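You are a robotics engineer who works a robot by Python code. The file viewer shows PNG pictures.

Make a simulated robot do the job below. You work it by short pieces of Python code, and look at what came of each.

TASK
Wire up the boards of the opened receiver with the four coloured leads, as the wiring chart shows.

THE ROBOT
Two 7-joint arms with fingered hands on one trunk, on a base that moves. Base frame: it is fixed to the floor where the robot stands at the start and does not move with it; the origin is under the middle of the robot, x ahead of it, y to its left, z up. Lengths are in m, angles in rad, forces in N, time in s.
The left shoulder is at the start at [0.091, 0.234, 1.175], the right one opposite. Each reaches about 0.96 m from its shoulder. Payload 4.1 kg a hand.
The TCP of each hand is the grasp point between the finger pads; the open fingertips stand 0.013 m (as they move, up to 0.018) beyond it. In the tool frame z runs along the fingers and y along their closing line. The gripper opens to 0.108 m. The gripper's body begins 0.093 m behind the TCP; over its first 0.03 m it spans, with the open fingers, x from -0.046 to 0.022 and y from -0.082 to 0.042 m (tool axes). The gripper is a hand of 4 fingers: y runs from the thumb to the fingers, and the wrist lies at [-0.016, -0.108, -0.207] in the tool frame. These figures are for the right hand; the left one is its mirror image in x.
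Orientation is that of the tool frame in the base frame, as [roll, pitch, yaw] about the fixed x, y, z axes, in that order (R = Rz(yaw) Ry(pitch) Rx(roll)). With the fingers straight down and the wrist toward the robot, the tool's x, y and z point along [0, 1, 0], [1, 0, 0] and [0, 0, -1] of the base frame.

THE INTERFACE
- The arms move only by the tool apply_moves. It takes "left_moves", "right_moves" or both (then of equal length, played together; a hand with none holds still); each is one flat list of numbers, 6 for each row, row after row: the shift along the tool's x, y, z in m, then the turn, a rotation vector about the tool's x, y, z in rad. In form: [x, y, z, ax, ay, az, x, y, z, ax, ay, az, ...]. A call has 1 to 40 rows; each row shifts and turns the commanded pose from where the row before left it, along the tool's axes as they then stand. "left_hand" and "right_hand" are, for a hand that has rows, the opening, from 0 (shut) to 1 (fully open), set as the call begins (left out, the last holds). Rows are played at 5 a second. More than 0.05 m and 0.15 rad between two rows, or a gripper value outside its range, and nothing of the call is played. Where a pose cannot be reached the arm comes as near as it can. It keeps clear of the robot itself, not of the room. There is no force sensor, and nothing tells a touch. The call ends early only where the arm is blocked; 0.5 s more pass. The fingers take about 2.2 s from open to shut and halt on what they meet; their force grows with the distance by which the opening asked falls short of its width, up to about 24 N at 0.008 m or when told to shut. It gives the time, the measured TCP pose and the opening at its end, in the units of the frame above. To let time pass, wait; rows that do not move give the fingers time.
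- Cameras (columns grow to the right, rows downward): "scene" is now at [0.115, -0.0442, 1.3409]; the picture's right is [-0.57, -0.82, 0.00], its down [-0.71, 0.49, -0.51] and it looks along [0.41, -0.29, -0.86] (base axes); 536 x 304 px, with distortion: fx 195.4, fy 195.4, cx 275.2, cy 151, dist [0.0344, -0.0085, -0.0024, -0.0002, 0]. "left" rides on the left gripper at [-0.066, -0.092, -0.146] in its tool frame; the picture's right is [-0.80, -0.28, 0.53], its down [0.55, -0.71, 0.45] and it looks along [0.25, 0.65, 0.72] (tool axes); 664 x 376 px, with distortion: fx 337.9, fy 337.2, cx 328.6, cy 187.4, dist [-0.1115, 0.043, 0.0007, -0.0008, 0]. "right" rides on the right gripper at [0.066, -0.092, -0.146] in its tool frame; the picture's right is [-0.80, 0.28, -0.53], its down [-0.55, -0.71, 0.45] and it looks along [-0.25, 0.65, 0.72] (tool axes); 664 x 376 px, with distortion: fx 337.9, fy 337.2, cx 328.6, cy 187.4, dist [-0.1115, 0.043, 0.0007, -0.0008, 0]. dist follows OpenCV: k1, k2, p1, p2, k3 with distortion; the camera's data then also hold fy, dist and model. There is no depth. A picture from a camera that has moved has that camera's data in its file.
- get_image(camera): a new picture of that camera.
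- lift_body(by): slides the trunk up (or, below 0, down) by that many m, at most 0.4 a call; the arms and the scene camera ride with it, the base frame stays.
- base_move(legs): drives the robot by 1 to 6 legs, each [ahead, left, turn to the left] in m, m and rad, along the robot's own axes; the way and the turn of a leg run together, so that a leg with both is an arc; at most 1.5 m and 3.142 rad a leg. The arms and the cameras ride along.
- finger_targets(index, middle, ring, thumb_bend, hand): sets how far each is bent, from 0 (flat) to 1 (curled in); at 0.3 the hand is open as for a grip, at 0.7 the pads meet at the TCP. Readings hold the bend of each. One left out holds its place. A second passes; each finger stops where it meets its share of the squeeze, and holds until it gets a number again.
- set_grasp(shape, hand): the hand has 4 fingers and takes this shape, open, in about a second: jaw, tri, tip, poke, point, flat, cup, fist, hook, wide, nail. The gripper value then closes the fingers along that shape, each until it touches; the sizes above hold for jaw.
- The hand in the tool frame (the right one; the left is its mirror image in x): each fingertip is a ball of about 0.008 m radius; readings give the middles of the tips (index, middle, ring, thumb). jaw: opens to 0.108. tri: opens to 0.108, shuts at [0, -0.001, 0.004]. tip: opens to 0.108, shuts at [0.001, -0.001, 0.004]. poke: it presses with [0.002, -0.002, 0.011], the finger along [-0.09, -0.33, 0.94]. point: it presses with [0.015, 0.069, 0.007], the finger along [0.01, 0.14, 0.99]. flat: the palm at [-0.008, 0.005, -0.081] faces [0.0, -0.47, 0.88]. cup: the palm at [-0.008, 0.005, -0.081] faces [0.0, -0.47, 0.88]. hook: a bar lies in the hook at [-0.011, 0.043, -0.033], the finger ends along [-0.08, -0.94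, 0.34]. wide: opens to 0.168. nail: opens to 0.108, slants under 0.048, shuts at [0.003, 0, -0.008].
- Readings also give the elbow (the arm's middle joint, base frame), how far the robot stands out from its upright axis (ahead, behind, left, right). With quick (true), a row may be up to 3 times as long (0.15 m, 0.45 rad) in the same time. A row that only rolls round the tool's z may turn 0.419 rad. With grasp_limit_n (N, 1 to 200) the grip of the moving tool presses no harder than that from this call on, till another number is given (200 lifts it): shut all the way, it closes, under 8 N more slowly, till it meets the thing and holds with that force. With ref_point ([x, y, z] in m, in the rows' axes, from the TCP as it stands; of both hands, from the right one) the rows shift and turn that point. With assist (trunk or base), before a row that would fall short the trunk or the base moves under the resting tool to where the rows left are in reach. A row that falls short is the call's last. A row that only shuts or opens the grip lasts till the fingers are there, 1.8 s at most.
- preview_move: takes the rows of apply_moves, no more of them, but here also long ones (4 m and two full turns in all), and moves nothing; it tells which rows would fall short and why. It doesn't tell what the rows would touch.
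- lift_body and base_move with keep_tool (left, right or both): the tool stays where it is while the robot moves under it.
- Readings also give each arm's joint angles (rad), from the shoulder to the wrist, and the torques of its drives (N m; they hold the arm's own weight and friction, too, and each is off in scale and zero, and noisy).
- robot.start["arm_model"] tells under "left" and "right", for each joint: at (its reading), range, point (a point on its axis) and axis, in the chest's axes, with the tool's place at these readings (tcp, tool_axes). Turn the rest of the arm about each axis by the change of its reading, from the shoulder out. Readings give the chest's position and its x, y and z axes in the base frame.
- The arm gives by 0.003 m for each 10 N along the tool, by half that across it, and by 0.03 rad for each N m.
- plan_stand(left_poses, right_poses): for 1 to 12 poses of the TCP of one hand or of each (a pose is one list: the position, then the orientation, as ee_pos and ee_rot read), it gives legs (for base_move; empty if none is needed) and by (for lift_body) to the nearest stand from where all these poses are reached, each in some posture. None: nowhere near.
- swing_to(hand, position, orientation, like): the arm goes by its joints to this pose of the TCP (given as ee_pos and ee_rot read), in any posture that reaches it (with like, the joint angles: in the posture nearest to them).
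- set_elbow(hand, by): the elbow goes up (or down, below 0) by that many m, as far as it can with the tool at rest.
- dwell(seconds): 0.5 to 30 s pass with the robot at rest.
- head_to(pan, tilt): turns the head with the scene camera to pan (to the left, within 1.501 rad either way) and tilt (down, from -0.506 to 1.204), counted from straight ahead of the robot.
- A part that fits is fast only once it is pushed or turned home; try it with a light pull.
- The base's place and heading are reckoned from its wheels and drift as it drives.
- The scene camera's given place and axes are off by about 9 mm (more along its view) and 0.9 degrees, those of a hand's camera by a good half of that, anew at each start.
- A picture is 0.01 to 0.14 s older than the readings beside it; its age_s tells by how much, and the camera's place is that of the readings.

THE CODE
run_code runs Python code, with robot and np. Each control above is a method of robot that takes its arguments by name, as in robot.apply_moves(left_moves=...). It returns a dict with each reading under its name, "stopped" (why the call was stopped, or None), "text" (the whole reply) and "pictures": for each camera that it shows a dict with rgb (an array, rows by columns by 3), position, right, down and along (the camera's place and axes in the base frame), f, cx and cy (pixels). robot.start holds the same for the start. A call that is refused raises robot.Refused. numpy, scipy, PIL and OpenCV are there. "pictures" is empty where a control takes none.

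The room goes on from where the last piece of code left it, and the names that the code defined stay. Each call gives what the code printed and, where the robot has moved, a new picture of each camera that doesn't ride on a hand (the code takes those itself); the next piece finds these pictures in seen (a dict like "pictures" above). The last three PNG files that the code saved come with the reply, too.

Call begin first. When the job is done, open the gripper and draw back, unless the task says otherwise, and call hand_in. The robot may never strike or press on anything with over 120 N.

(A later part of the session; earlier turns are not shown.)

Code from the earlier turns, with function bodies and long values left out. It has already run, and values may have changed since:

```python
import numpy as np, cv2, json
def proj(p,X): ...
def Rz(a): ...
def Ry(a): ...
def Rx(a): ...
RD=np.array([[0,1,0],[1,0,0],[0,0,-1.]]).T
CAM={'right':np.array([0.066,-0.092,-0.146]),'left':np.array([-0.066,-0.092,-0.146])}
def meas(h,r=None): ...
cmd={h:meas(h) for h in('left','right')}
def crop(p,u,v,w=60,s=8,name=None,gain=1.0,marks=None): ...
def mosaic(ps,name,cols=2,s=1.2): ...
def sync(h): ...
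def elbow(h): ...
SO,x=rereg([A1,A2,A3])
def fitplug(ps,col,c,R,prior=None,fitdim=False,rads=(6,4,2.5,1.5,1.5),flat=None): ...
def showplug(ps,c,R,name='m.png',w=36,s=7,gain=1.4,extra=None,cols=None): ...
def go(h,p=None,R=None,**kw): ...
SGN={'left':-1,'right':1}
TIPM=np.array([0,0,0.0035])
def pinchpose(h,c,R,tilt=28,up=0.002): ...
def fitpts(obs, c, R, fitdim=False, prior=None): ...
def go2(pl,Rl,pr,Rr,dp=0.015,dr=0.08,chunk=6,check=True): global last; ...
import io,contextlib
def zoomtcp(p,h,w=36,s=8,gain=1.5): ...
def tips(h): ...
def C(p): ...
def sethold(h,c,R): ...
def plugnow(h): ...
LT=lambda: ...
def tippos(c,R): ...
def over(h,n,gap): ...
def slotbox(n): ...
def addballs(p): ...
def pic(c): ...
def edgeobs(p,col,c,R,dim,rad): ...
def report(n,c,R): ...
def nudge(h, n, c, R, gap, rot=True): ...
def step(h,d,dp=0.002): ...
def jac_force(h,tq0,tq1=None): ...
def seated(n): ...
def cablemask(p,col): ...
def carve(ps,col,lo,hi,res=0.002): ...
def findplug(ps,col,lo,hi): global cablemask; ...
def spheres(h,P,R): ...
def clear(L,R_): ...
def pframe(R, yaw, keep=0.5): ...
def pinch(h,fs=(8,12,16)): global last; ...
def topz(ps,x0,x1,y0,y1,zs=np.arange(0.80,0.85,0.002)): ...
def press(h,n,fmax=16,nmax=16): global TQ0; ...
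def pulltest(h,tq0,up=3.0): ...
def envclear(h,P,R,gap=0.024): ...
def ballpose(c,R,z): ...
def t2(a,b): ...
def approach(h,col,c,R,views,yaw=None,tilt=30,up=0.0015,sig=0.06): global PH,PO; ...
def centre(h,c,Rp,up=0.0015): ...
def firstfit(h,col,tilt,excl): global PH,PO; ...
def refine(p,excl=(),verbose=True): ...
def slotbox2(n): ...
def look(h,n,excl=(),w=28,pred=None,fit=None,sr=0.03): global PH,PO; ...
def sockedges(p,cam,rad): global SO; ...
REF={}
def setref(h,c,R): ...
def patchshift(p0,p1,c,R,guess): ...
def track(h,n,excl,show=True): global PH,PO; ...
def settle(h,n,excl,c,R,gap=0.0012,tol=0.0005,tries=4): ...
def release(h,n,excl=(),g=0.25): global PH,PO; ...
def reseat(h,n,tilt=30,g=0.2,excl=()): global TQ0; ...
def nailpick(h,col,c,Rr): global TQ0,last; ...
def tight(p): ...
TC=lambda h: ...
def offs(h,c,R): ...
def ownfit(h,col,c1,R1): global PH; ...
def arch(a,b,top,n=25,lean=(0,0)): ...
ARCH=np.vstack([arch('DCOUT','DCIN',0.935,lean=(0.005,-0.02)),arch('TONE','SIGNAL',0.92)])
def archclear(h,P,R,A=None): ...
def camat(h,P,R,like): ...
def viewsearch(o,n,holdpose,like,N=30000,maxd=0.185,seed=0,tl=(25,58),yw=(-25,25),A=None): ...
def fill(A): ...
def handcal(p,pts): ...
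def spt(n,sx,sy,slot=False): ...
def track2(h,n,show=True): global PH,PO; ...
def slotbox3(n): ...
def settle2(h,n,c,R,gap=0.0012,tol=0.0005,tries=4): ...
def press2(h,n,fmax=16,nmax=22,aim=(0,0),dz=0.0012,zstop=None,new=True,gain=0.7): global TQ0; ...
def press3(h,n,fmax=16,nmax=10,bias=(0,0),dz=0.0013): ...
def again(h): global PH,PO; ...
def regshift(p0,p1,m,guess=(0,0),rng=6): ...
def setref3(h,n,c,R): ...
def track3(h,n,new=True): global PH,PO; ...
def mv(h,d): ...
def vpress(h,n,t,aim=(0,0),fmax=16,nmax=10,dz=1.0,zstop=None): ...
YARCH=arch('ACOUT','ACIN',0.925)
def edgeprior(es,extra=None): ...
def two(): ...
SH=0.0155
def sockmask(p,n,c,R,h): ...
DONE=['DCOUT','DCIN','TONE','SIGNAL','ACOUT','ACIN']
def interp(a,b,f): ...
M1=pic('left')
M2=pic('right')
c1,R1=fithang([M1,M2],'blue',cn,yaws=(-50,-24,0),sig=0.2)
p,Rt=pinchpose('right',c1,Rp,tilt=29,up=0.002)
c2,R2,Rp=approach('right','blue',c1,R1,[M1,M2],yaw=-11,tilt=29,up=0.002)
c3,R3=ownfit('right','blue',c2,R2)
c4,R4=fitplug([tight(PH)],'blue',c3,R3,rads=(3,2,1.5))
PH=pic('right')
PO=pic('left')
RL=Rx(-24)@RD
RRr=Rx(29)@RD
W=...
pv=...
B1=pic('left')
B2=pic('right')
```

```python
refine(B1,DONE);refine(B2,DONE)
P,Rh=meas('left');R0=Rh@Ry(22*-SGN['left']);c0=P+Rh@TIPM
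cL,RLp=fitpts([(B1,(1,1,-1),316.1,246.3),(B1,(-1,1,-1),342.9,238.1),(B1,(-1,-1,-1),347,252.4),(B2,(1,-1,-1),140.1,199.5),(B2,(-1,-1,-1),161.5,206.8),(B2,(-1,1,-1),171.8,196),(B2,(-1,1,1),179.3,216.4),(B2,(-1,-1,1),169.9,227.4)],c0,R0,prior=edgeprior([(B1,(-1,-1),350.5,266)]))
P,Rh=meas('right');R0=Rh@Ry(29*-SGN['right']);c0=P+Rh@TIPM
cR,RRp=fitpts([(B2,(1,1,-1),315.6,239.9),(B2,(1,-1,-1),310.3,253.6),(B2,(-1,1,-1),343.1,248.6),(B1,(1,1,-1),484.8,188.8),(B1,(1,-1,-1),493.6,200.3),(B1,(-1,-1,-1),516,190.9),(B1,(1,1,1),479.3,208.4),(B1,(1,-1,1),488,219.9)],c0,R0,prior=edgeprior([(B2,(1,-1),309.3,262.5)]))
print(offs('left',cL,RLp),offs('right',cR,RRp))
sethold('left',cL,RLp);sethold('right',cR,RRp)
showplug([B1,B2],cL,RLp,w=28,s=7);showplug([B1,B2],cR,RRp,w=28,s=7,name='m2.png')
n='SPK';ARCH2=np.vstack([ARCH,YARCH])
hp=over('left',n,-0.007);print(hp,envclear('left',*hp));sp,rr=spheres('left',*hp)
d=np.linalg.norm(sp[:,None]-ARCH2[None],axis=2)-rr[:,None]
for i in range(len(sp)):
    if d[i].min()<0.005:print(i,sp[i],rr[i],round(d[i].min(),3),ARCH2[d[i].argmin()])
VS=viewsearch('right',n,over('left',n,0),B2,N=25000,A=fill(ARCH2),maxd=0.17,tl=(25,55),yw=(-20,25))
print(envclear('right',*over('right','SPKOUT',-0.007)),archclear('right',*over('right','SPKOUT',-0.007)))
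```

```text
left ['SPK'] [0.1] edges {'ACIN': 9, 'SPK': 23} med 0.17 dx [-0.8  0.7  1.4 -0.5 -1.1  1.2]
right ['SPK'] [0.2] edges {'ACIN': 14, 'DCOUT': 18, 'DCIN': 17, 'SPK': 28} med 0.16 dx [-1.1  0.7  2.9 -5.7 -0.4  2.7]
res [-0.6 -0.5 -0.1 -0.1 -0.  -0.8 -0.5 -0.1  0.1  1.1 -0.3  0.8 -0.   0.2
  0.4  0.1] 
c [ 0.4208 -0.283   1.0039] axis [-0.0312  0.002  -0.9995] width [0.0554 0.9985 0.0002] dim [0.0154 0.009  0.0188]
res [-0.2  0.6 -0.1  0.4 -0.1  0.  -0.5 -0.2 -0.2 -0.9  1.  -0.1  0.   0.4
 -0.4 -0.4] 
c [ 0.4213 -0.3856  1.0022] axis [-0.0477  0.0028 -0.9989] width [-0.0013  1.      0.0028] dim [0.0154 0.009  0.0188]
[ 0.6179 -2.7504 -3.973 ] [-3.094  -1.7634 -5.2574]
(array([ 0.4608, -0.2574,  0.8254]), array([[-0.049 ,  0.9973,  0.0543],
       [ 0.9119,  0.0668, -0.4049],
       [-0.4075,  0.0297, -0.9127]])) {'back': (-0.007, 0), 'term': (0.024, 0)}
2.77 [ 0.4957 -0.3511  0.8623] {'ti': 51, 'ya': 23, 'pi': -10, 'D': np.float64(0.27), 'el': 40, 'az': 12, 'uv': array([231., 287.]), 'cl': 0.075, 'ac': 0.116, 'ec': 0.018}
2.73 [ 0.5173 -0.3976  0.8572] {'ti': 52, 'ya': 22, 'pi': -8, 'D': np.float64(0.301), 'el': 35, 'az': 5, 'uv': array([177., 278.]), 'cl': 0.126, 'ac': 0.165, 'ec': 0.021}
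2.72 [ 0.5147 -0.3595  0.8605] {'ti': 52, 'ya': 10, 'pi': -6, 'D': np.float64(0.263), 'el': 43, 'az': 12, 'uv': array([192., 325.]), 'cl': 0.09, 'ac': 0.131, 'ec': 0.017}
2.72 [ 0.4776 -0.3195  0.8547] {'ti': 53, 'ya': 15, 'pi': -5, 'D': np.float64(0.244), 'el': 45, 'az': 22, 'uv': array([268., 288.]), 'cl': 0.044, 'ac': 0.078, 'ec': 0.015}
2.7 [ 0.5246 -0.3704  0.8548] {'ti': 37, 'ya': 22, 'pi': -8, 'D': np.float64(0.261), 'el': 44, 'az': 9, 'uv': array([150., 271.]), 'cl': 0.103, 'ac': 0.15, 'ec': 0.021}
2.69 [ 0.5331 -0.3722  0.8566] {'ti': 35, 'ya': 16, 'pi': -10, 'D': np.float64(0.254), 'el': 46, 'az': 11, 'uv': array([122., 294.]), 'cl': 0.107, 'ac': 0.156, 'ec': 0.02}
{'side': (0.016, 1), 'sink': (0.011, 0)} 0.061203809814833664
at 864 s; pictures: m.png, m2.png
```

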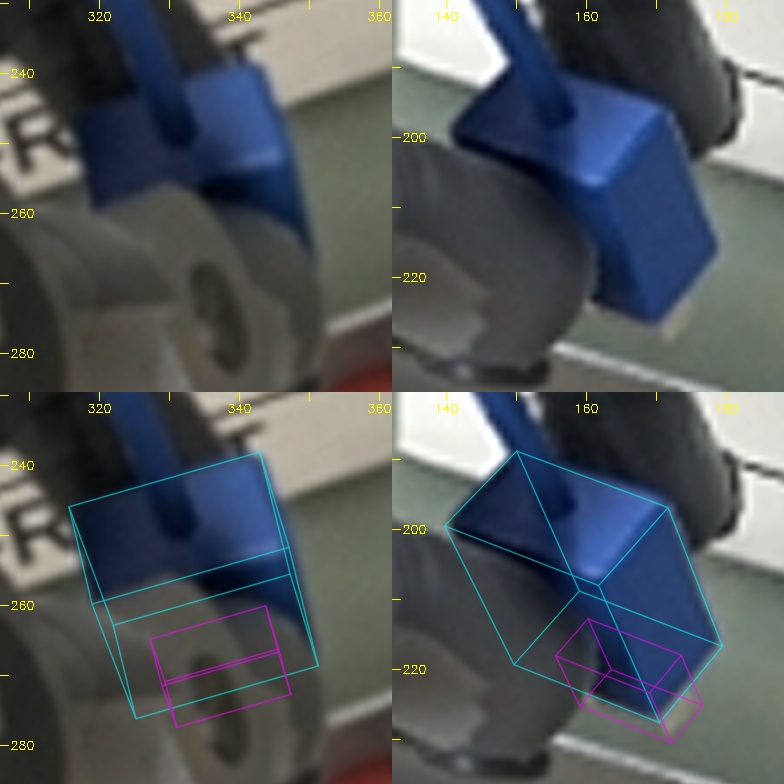

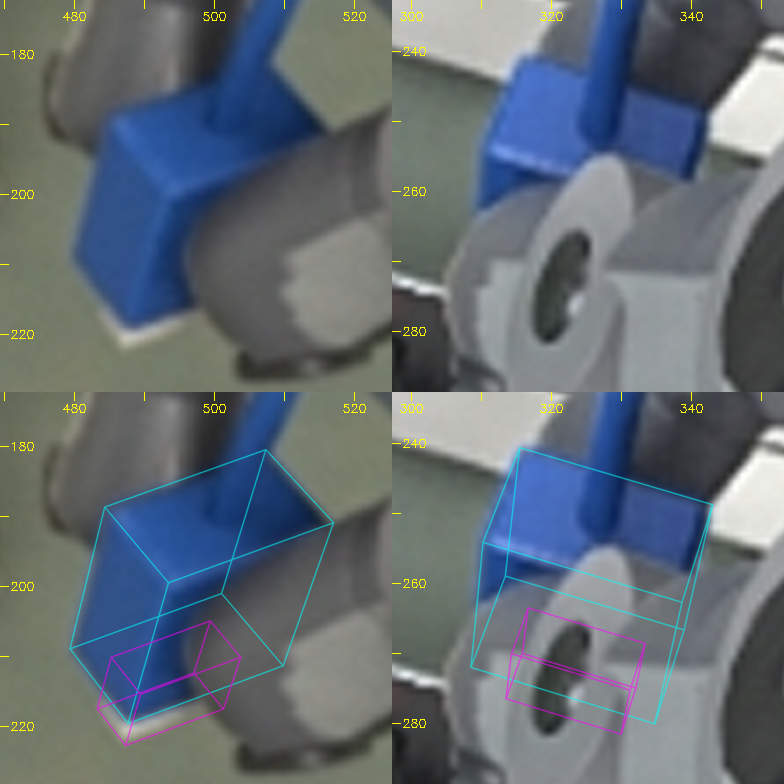

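```python
PRc=np.array([0.492,-0.362,0.872]);RRc=Rz(16)@Ry(-5)@Rx(46)@RD
pl,Rl=over('left',n,0.025)
cp=PRc+RRc@CAM['right']-SO[n]
print(cp,proj(camat('right',PRc,RRc,B2),SO[n]),clear((pl,Rl),(PRc,RRc)),envclear('right',PRc,RRc))
sync('left');sync('right')
go2(pl+[0,0,0.09],Rl,PRc+[0,-0.005,0.08],RRc,dp=0.012,dr=0.05);tips('left');tips('right')
go2(pl,Rl,PRc,RRc,dp=0.01,dr=0.05);tips('left');tips('right');print(elbow('left'),elbow('right'))
last=robot.dwell(seconds=0.5)
B1=pic('left');B2=pic('right');mosaic([B1,B2],'m.png',2,1.4);refine(B1,DONE);refine(B2,DONE)
```

```text
[-0.0551 -0.1871  0.204 ] [[217.4088 290.7948]] (0.085, (0, 0)) {}
left t=867.3 p [ 0.4598 -0.2559  0.9437] err(mm) [-1.   1.5 -3.7] rot err [-0.    -0.002 -0.001] gap 0.0084 stopped None
right t=867.3 p [ 0.4917 -0.3651  0.9483] err(mm) [-0.3  1.9 -3.7] rot err [-0.001 -0.002  0.004] gap 0.0048 stopped None
left tips [-0.0009  0.0097  0.0035] [-0.001  -0.0107  0.0025] dist 0.0204 gap 0.0084
right tips [0.0015 0.0102 0.0036] [ 0.0014 -0.0107  0.0028] dist 0.0209 gap 0.0048
left t=871.0 p [ 0.4616 -0.259   0.8558] err(mm) [ 0.7 -1.6 -1.6] rot err [-0.002  0.002  0.001] gap 0.0084 stopped None
right t=871.0 p [ 0.4911 -0.362   0.8699] err(mm) [-0.9  0.  -2.1] rot err [ 0.001 -0.001  0.002] gap 0.0061 stopped None
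left tips [-0.0009  0.0097  0.0035] [-0.001  -0.0107  0.0025] dist 0.0204 gap 0.0084
right tips [0.0015 0.0102 0.0036] [ 0.0014 -0.0107  0.0028] dist 0.0209 gap 0.0061
[0.2305 0.0955 1.2255] [ 0.1452 -0.6124  1.1886]
left [] [] edges {'ACIN': 4, 'SPK': 8} med 0.10 dx [-0.4  0.2  1.3  0.3 -0.3  0.1]
right ['SPK'] [0.3] edges {'DCOUT': 4, 'DCIN': 5, 'SPK': 21} med 0.16 dx [-1.3  0.4 -0.  -0.9 -1.8 -0.3]
at 872 s; pictures: scene, m.png
```

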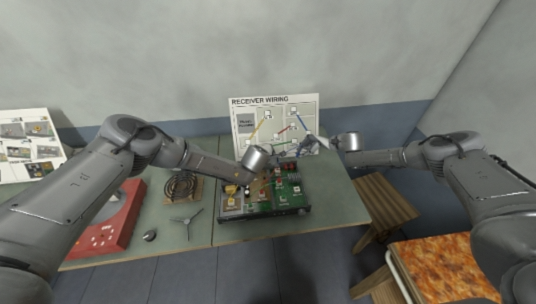

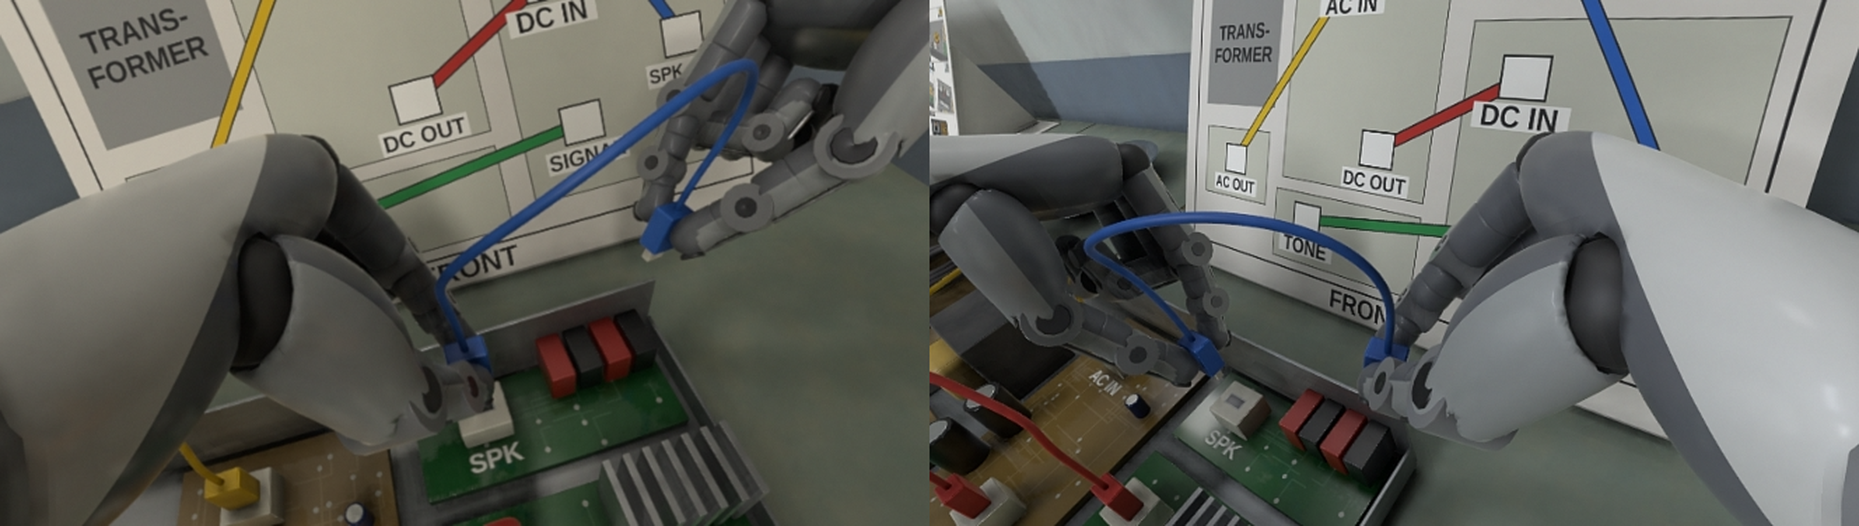

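```python
go('left',grip=0.0,grasp_limit_n=12,quiet=True);tips('left');go('left',grip=0.0,grasp_limit_n=15,quiet=True);tips('left')
go('left',*over('left',n,0.008),dp=0.004);last=robot.dwell(seconds=0.8);tips('left');tips('right')
PO=pic('right');PH=pic('left');PO['dx']=B2['dx'];PH['dx']=B1['dx']
uo=np.round(proj(C(PO),SO[n]+[0,0,0.008])[0]);uh=np.array([338,275]);print(uo)
def two(g=(1.7,1.9)): mosaic([crop(PO,*uo,36,13,gain=g[0]),crop(PH,*uh,40,11.7,gain=g[1])],'m2.png',2,1)
two()
```

```text
left tips [-0.0024  0.0103  0.0045] [-0.001  -0.0107  0.0025] dist 0.0211 gap 0.0091
left tips [-0.0036  0.0102  0.0042] [-0.0013 -0.0106  0.0038] dist 0.0209 gap 0.0084
left t=874.4 p [ 0.4613 -0.2587  0.8377] err(mm) [ 0.5 -1.3 -2.7] rot err [-0.002  0.002  0.001] gap 0.0077 stopped None
left tips [-0.0036  0.0102  0.0042] [-0.0013 -0.0106  0.0038] dist 0.0209 gap 0.0076
right tips [0.0015 0.0102 0.0036] [ 0.0014 -0.0107  0.0028] dist 0.0209 gap 0.0061
[214. 280.]
at 875 s; pictures: scene, m2.png
```

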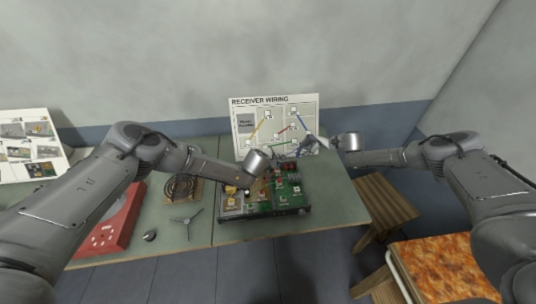

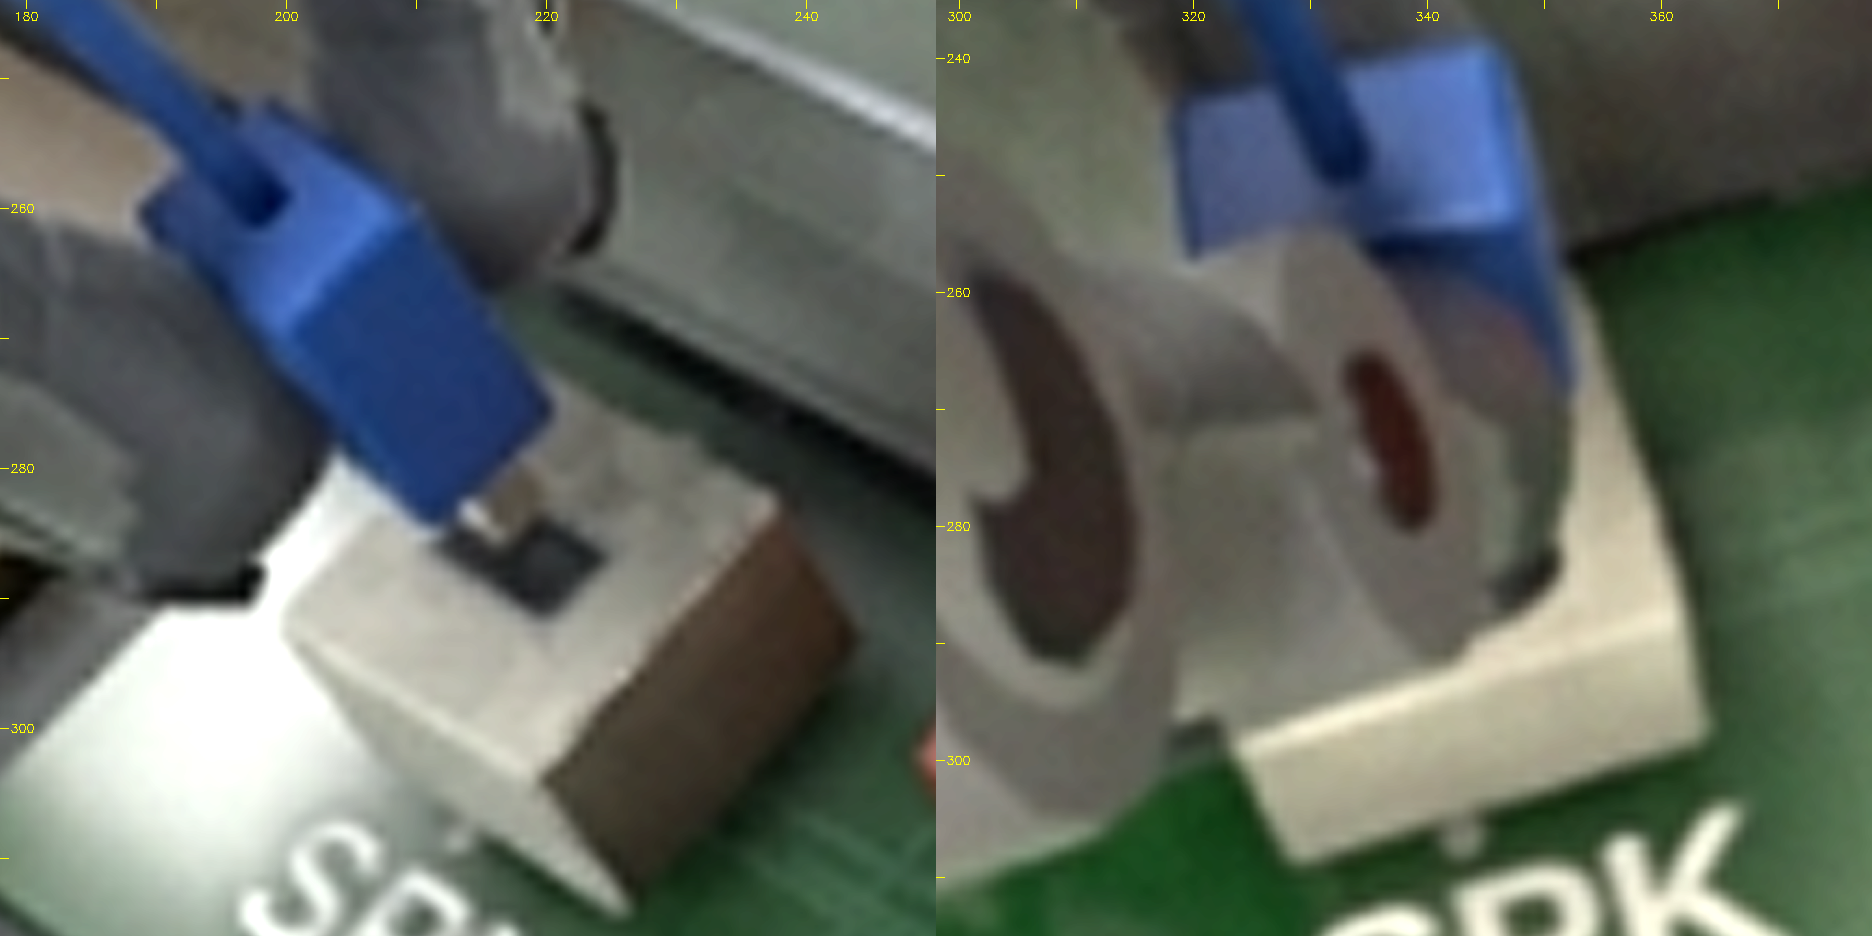

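```python
handcal(PO,[(spt(n,1,-1),199.3,292.1),(spt(n,-1,-1),219.4,304.4),(spt(n,-1,1),238.2,282.5),(spt(n,-1,-1,1),219.9,291.7),(spt(n,-1,1,1),225.2,286.9),(spt(n,1,-1,1),210.7,285.9)])
handcal(PH,[(spt(n,1,-1),323,298.7),(spt(n,-1,-1),361.8,287.1),(spt(n,1,-1)-[0,0,SH],328.7,309.5),(spt(n,-1,-1)-[0,0,SH],364.6,298.1)])
ob=[(PO,(1,-1,-1),188,260.3),(PO,(1,1,-1),198.2,251.3),(PO,(-1,1,-1),209.9,259.8),(PO,(-1,-1,-1),200.1,269.9),(PO,(-1,1,1),221.1,275.5),(PO,(-1,-1,1),211.2,285.2),(PH,(1,1,-1),317.4,243.5),(PH,(-1,1,-1),346.5,238.2),(PH,(-1,-1,-1),348.8,254)]
c,R=fitpts(ob,*plugnow('left'),prior=edgeprior([(PH,(-1,-1),352.8,267.9)]))
report(n,c,R);print(offs('left',c,R))
showplug([PO,PH],c,R,w=40,s=8,extra=[slotbox(n),slotbox3(n)])
```

```text
before [-0.7 -0.5 -1.1  0.   0.  -0.   0.   0.3 -0.1 -0.4  0.1  0.5]
after [-0.3 -0.4 -0.8  0.   0.3 -0.   0.3  0.3  0.2 -0.4  0.4  0.5] [-1.4  0.3 -0.5 -1.3 -1.4  1.2]
before [-0.8  1.6 -1.1  1.9 -2.   0.7 -1.6  1.5]
after [ 0.6  0.2  0.3  0.4 -0.7 -0.6 -0.2  0. ] [-0.7  1.1  1.6  0.3 -2.   3.1]
res [ 0.2  0.2 -0.2  0.4 -0.3  1.  -0.6  0.2  0.   0.5  0.5 -0.1  0.3 -0.2
 -0.4 -0.4 -0.  -1.4] 
c [ 0.4615 -0.2628  0.8341] axis [ 0.0532 -0.0103 -0.9985] width [ 0.0979  0.9952 -0.0051] dim [0.0154 0.009  0.0188]
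tip-slot mm [-0.5 -2.4  9. ] rot deg [-0.4 -3.1 -6.4]
[ 1.2774 -1.0108 -0.4885]
at 875 s; pictures: m.png
```

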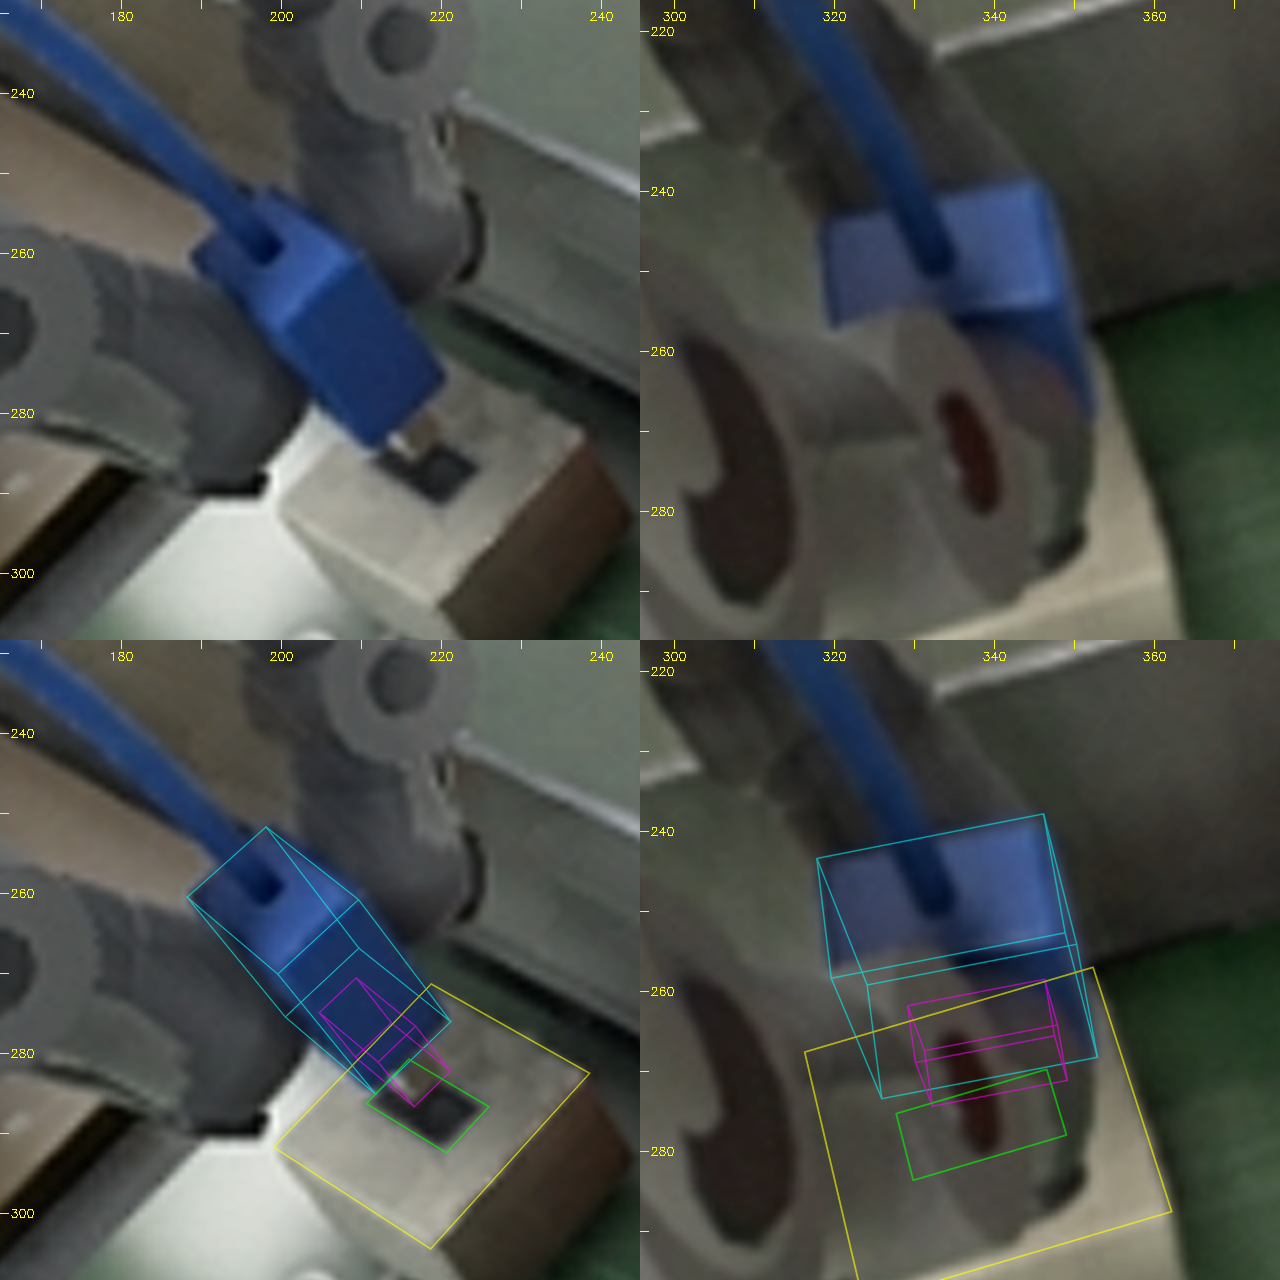

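```python
sethold('left',c,R)
nudge('left',n,c,R,0.0045,rot=True);last=robot.dwell(seconds=1.0);tips('left')
again('left');two();report(n,*plugnow('left'))
```

```text
left t=876.5 p [ 0.4639 -0.2557  0.8349] err(mm) [ 2.  -0.3 -1.2] rot err [-0.004 -0.006 -0.001] gap 0.0078 stopped None
left tips [-0.0036  0.0102  0.0042] [-0.0003 -0.0093  0.0019] dist 0.0199 gap 0.0082
tip-slot mm [1.7 1.2 5.9] rot deg [-0.1 -0.4 -0.1]
at 878 s; pictures: scene, m2.png
```

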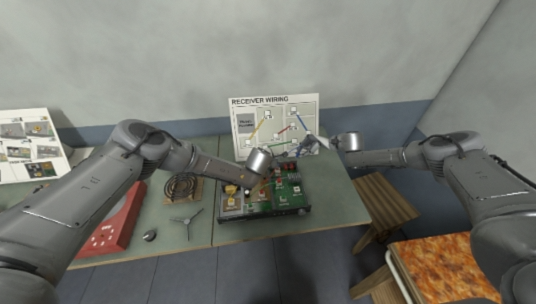

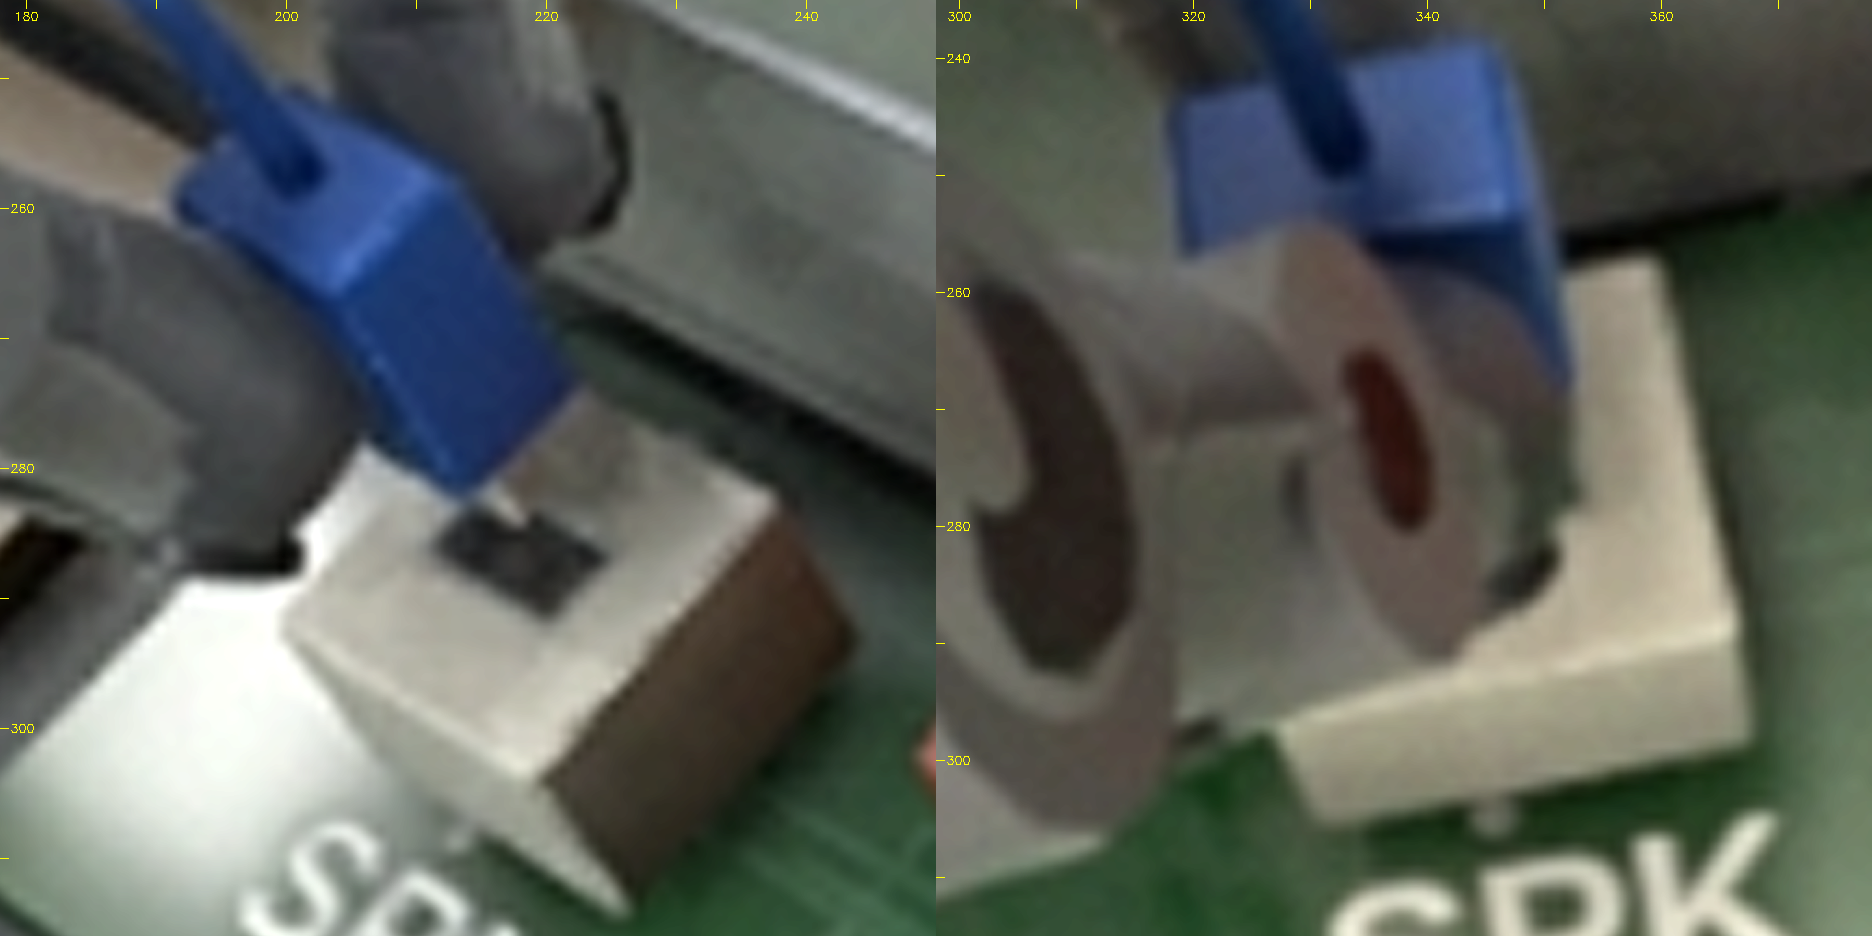

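```python
handcal(PO,[(spt(n,1,-1),199.3,292.1),(spt(n,-1,-1),219.4,304.4),(spt(n,-1,1),238.2,282.5),(spt(n,-1,-1,1),219.9,291.7),(spt(n,-1,1,1),225.2,286.9),(spt(n,1,-1,1),210.7,285.9)])
handcal(PH,[(spt(n,-1,1),359.9,256.5),(spt(n,-1,-1),366.9,289),(spt(n,1,-1)-[0,0,SH],330.4,306.1),(spt(n,-1,-1)-[0,0,SH],368,298.4)])
ob=[(PO,(1,-1,-1),190.7,259.2),(PO,(1,1,-1),200.5,250.5),(PO,(-1,1,-1),213.4,258.1),(PO,(-1,-1,-1),203.8,266.8),(PO,(-1,1,1),222.8,273.8),(PO,(-1,-1,1),213.4,283),(PH,(1,1,-1),317.3,243.7),(PH,(-1,1,-1),346.4,238.1),(PH,(-1,-1,-1),348.6,253.6)]
c,R=fitpts(ob,*plugnow('left'),prior=edgeprior([(PH,(-1,-1),352.8,267.7)]))
report(n,c,R);print(offs('left',c,R))
showplug([PO,PH],c,R,w=40,s=7,extra=[slotbox(n),slotbox3(n)])
setref3('left',n,c,R);print([m.sum() for m in REF['left']['masks']]);TQ0=list(last['left_joint torques'])
t=(tippos(c,R)-SO[n])*1000
mv('left',(-t[0],-t[1],-2));t=track3('left',n)
for k in range(3):
    mv('left',(-0.8*t[0],-0.8*t[1],max(2-t[2],-3)));t=track3('left',n)
    if abs(t[:2]).max()<0.35 and t[2]<2.8:break
two();tips('left')
```

```text
before [-0.3 -0.4 -0.8  0.   0.3 -0.   0.3  0.3  0.2 -0.4  0.4  0.5]
after [-0.3 -0.4 -0.8 -0.   0.2 -0.1  0.3  0.3  0.2 -0.4  0.4  0.5] [-1.4  0.2 -0.9 -1.7 -0.7  2.5]
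before [ 0.9 -1.2  0.6 -0.9  1.4 -1.4  1.3 -0.7]
after [-0.1 -0.2 -0.4  0.2  0.3 -0.3  0.3  0.3] [-0.4  0.8  1.9  1.4 -0.1  2.7]
res [ 0.1  0.1 -0.4  0.3 -0.5 -0.  -0.3  0.2  0.1  0.5  0.7  0.1  0.7 -0.4
 -0.2 -0.1 -0.1 -0.9] 
c [ 0.4644 -0.2595  0.8304] axis [-0.0139 -0.015  -0.9998] width [ 0.0026  0.9999 -0.015 ] dim [0.0154 0.009  0.0188]
tip-slot mm [1.3 0.9 5.2] rot deg [-0.9  0.8 -1. ]
[ 1.306  -1.0509 -1.1565]
[np.int64(1418), np.int64(1306)]
tip [-0.   0.3  3.3] res 0.1 shifts [0.1 0.1] [0.3 3.4] [-1.7 -3.2] [-0.  -0.2] F [0.  0.4 0.7]
tip [ 0.4 -0.5  2.2] res 0.1 shifts [ 0.1 -0. ] [2.  4.1] [-3.3 -3.1] [-0.2 -0.2] F [-0.1 -0.3  0.4]
tip [-0.3 -0.1  1.7] res 0.2 shifts [0.1 0.1] [1.1 5.3] [-2.7 -4.8] [-0.1 -0.3] F [-1.8  1.6  2.8]
left tips [-0.0036  0.0102  0.0042] [-0.0003 -0.0093  0.0019] dist 0.0199 gap 0.0079
at 880 s; pictures: scene, m.png, m2.png
```

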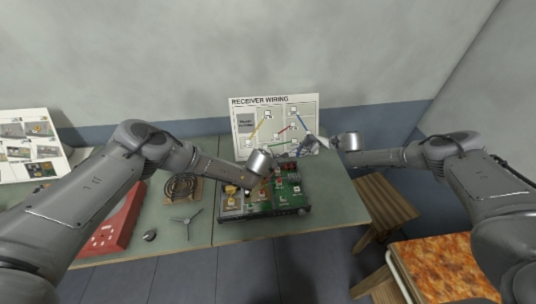

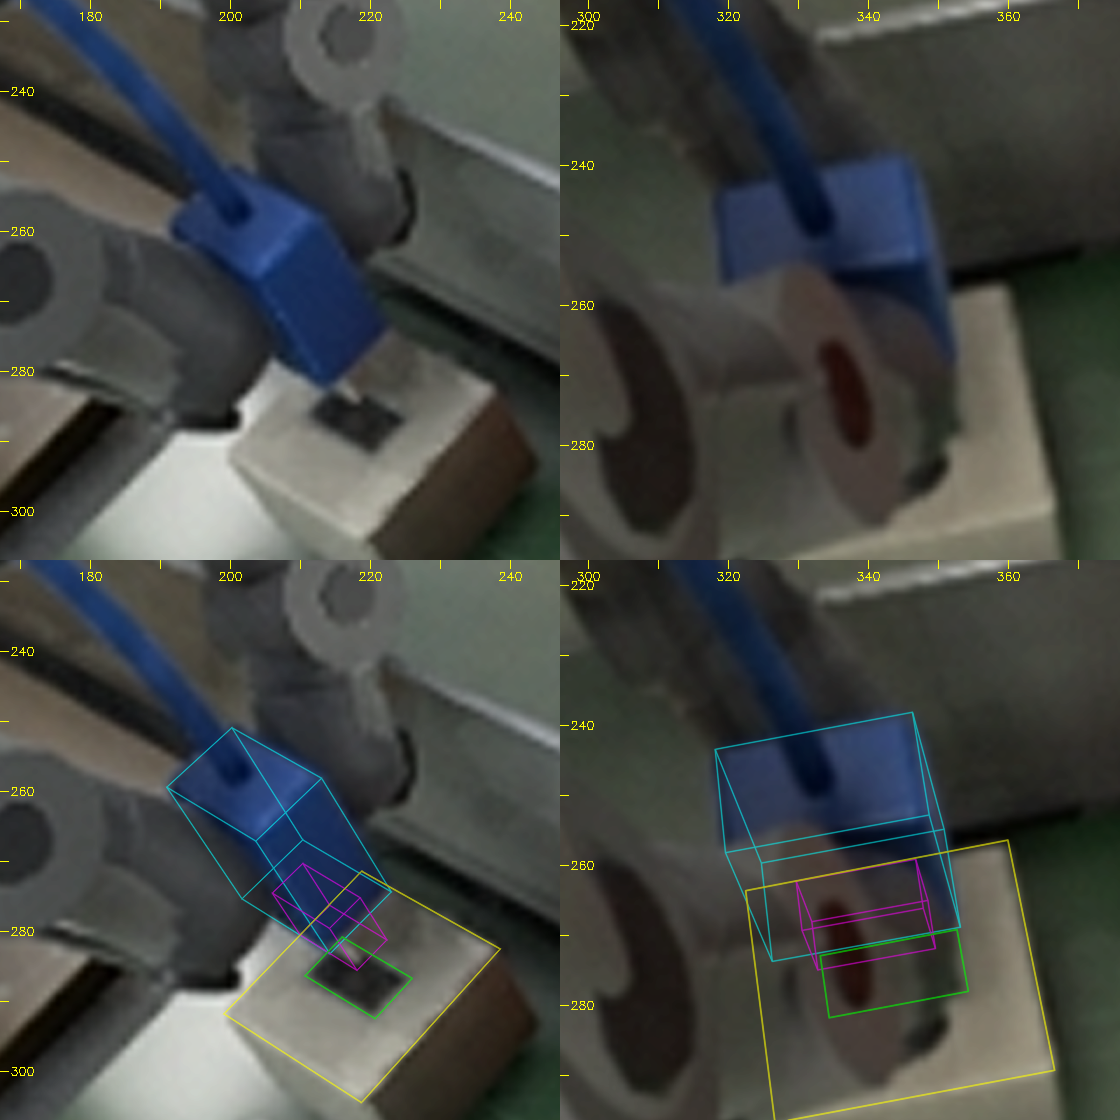

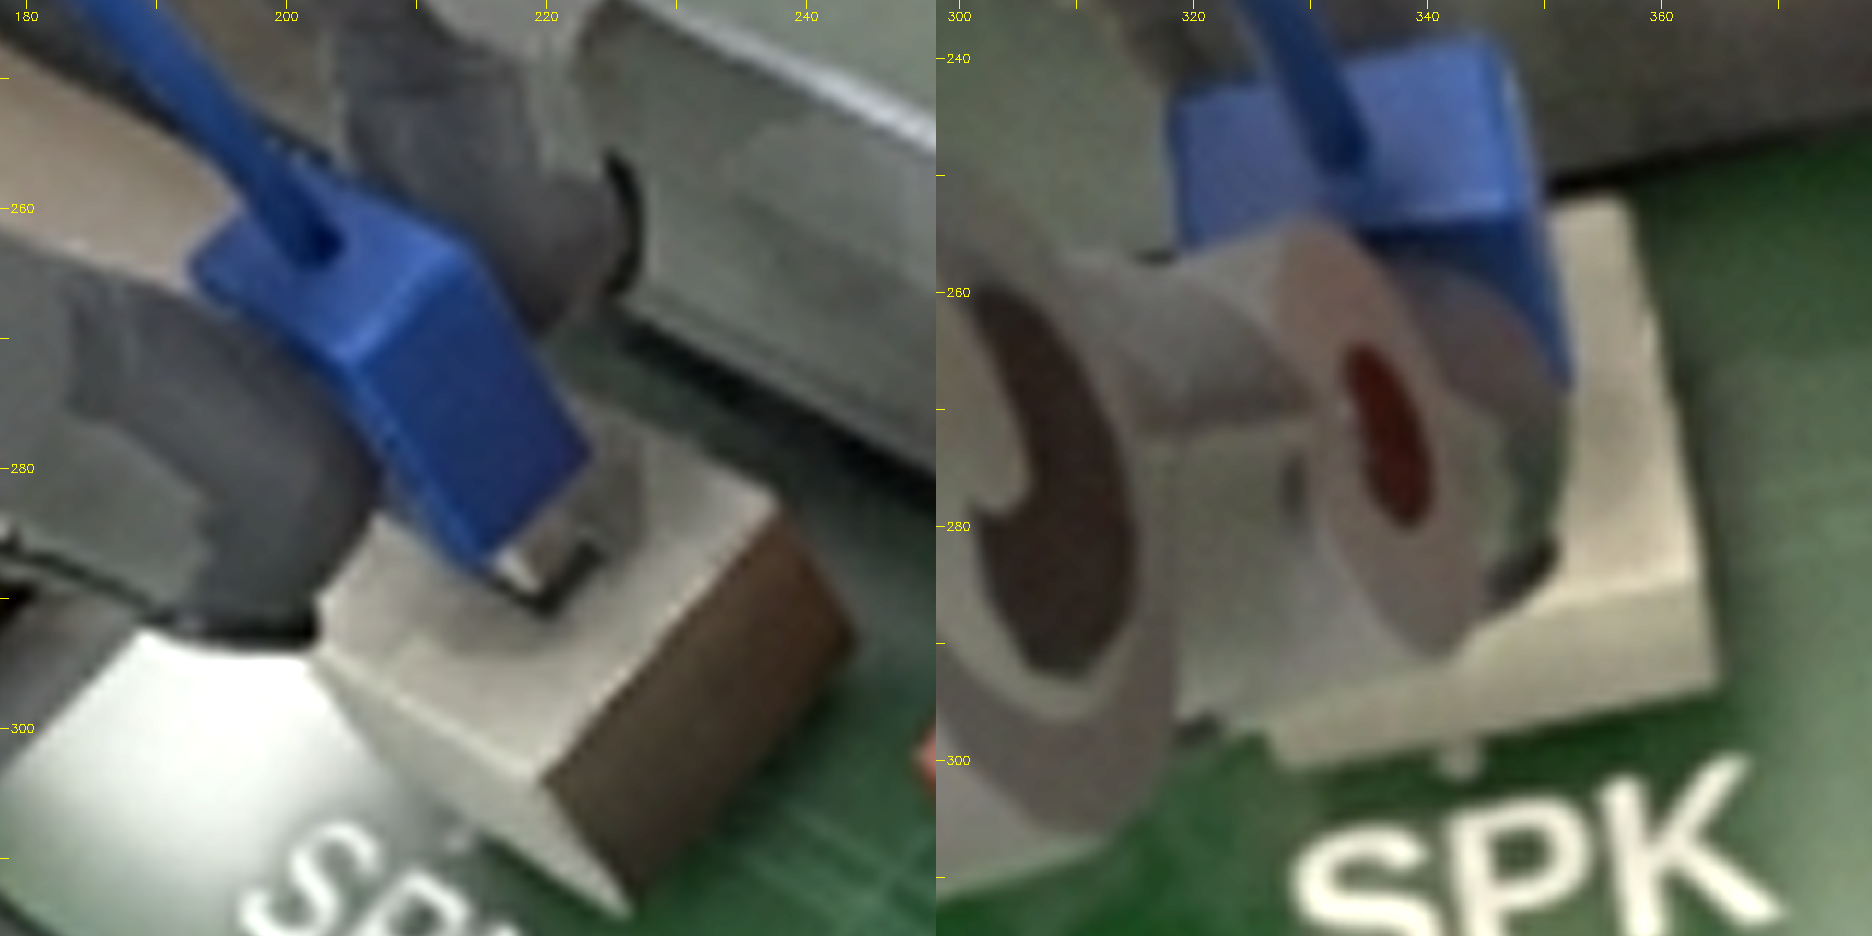

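```python
t=vpress('left',n,t,aim=(-0.1,0.1),fmax=6.5,nmax=7,dz=0.9)
if t[2]<-1.2: t=vpress('left',n,t,aim=(-0.2,-0.1),fmax=13,nmax=8,dz=1.0,zstop=-6.3)
two();tips('left')
```

```text
tip [0.  0.  1.5] res 0.2 shifts [0.1 0.1] [1.6 5.1] [-2.5 -4.4] [-0.1 -0.3] F [-1.8  1.6  2.2]
tip [0.3 0.2 0.5] res 0.3 shifts [0.1 0.1] [2.2 5.7] [-2.4 -4.9] [-0.2 -0.4] F [ 0.8  0.  -0.3]
tip [0.4 0.3 0.4] res 0.2 shifts [0.1 0.1] [2.3 5.5] [-2.4 -4.8] [-0.2 -0.4] F [-1.1  0.9  1.6]
tip [ 0.  -0.2 -0.1] res 0.2 shifts [0.1 0.2] [2.6 6.7] [-3.4 -5.7] [-0.2 -0.6] F [1.7 0.4 0.9]
tip [-0.  -0.3 -0.7] res 0.2 shifts [0.2 0.1] [3.  7.2] [-3.8 -6.6] [-0.4 -1. ] F [0.7 1.9 3.4]
tip [-0.   0.  -0.8] res 0.3 shifts [0.4 0.1] [3.  7.1] [-3.2 -6.6] [-0.3 -0.9] F [-1.6  2.6  6.2]
tip [ 0.4  0.7 -1.3] res 0.3 shifts [0.6 0. ] [3.4 6.8] [-2.5 -6.6] [-0.7 -1.2] F [-0.3  0.5  4.5]
tip [ 0.1  0.7 -1.2] res 0.4 shifts [0.7 0.1] [3.1 7.2] [-2.6 -7.2] [-0.8 -1.3] F [-0.4  1.8  6.8]
tip [-0.   0.8 -1.3] res 0.4 shifts [0.8 0. ] [3.  7.3] [-2.6 -7.6] [-0.9 -1.4] F [-1.4  3.5 11.2]
tip [ 0.   0.6 -1.7] res 0.3 shifts [0.7 0.3] [3.4 7.8] [-2.8 -7.9] [-0.6 -1.6] F [-1.3  2.9 10.1]
tip [ 0.   0.1 -2.9] res 0.5 shifts [0.7 0.4] [4.4 9.4] [-3.8 -8.6] [-0.7 -1.7] F [-1.3  2.7 10.7]
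tip [ 0.3 -0.6 -3.3] res 0.4 shifts [1.3 0.4] [6.  9.7] [-4.9 -8.3] [-0.6 -1.7] F [0.  2.3 9.6]
tip [-0.2 -0.4 -3.4] res 0.4 shifts [0.8 0.4] [ 5.1 10.2] [-4.8 -9.1] [-0.6 -1.7] F [-0.7  3.7 12.5]
tip [-0.4 -0.2 -4.6] res 0.5 shifts [0.9 0.3] [ 5.3 11.3] [ -4.7 -10.1] [-0.5 -1.4] F [-1.   3.5 12.2]
tip [-0.5 -0.3 -4.8] res 0.5 shifts [1.2 0.3] [ 5.7 11.5] [ -4.8 -10.3] [-0.6 -1.4] F [-0.6  2.6 12.4]
left tips [-0.0036  0.0102  0.0042] [-0.0008 -0.0083  0.0024] dist 0.0188 gap 0.0082
at 890 s; pictures: scene, m2.png
```

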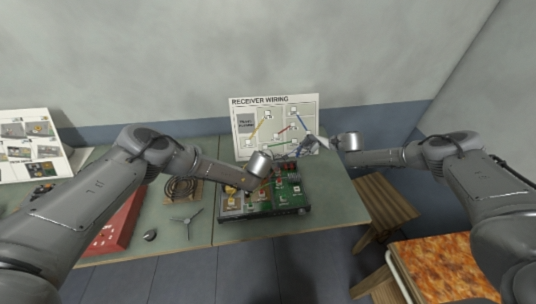

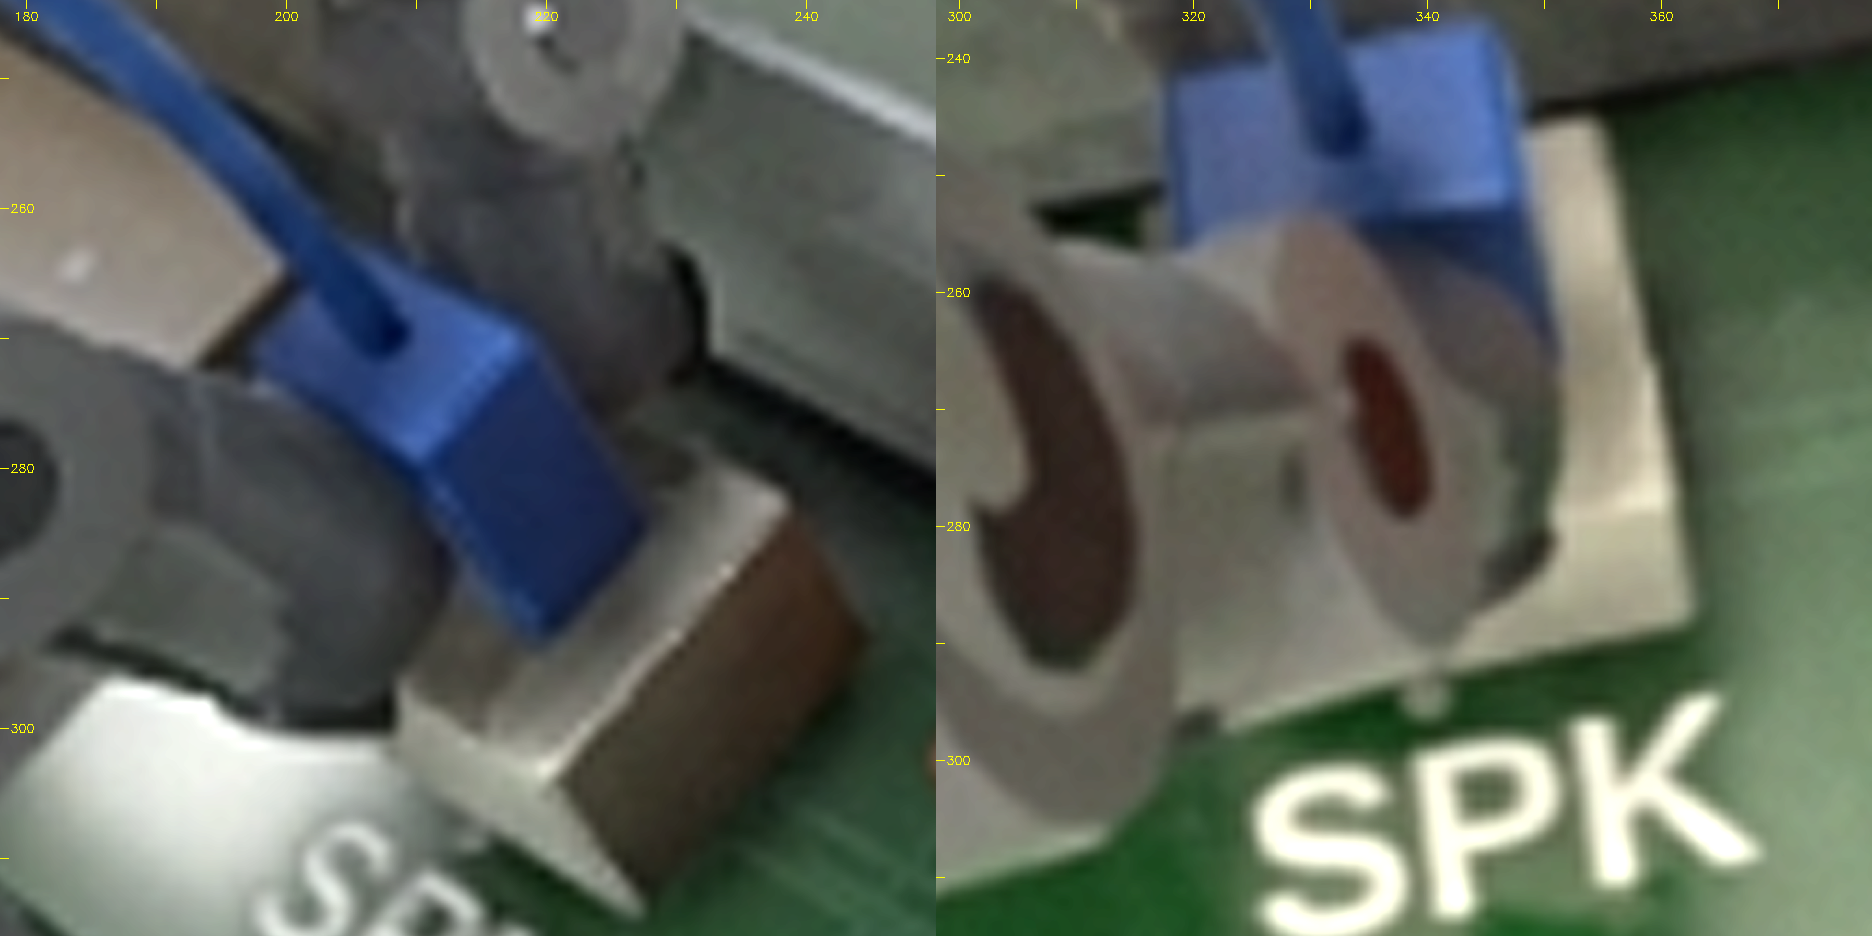

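```python
for k in range(9):
    mv('left',(0,0.15,-1.0));t=track3('left',n)
    if jac_force('left',TQ0)[2]>18.5:break
two();tips('left')
```

```text
tip [-0.9 -0.4 -5.3] res 0.7 shifts [1.4 0.3] [ 5.9 12.6] [ -5.2 -10.9] [-0.5 -1.3] F [-2.7  3.9 14.1]
tip [-1.  -0.5 -5.5] res 0.8 shifts [1.7 0.3] [ 6.3 13. ] [ -5.3 -10.6] [-0.3 -0.7] F [-5.   5.1 16.9]
tip [-1.1 -0.4 -6.1] res 0.8 shifts [1.8 0.3] [ 6.4 13.7] [ -5.3 -10.9] [-0.5 -0.3] F [-2.1  3.  16.7]
tip [-1.2 -0.1 -6.4] res 0.8 shifts [1.5 0.1] [ 6.  13.5] [ -4.9 -11.5] [-0.4 -0.6] F [-2.3  2.  19.1]
left tips [-0.0036  0.0102  0.0042] [-0.0007 -0.0101  0.0016] dist 0.0207 gap 0.0084
at 893 s; pictures: scene, m2.png
```

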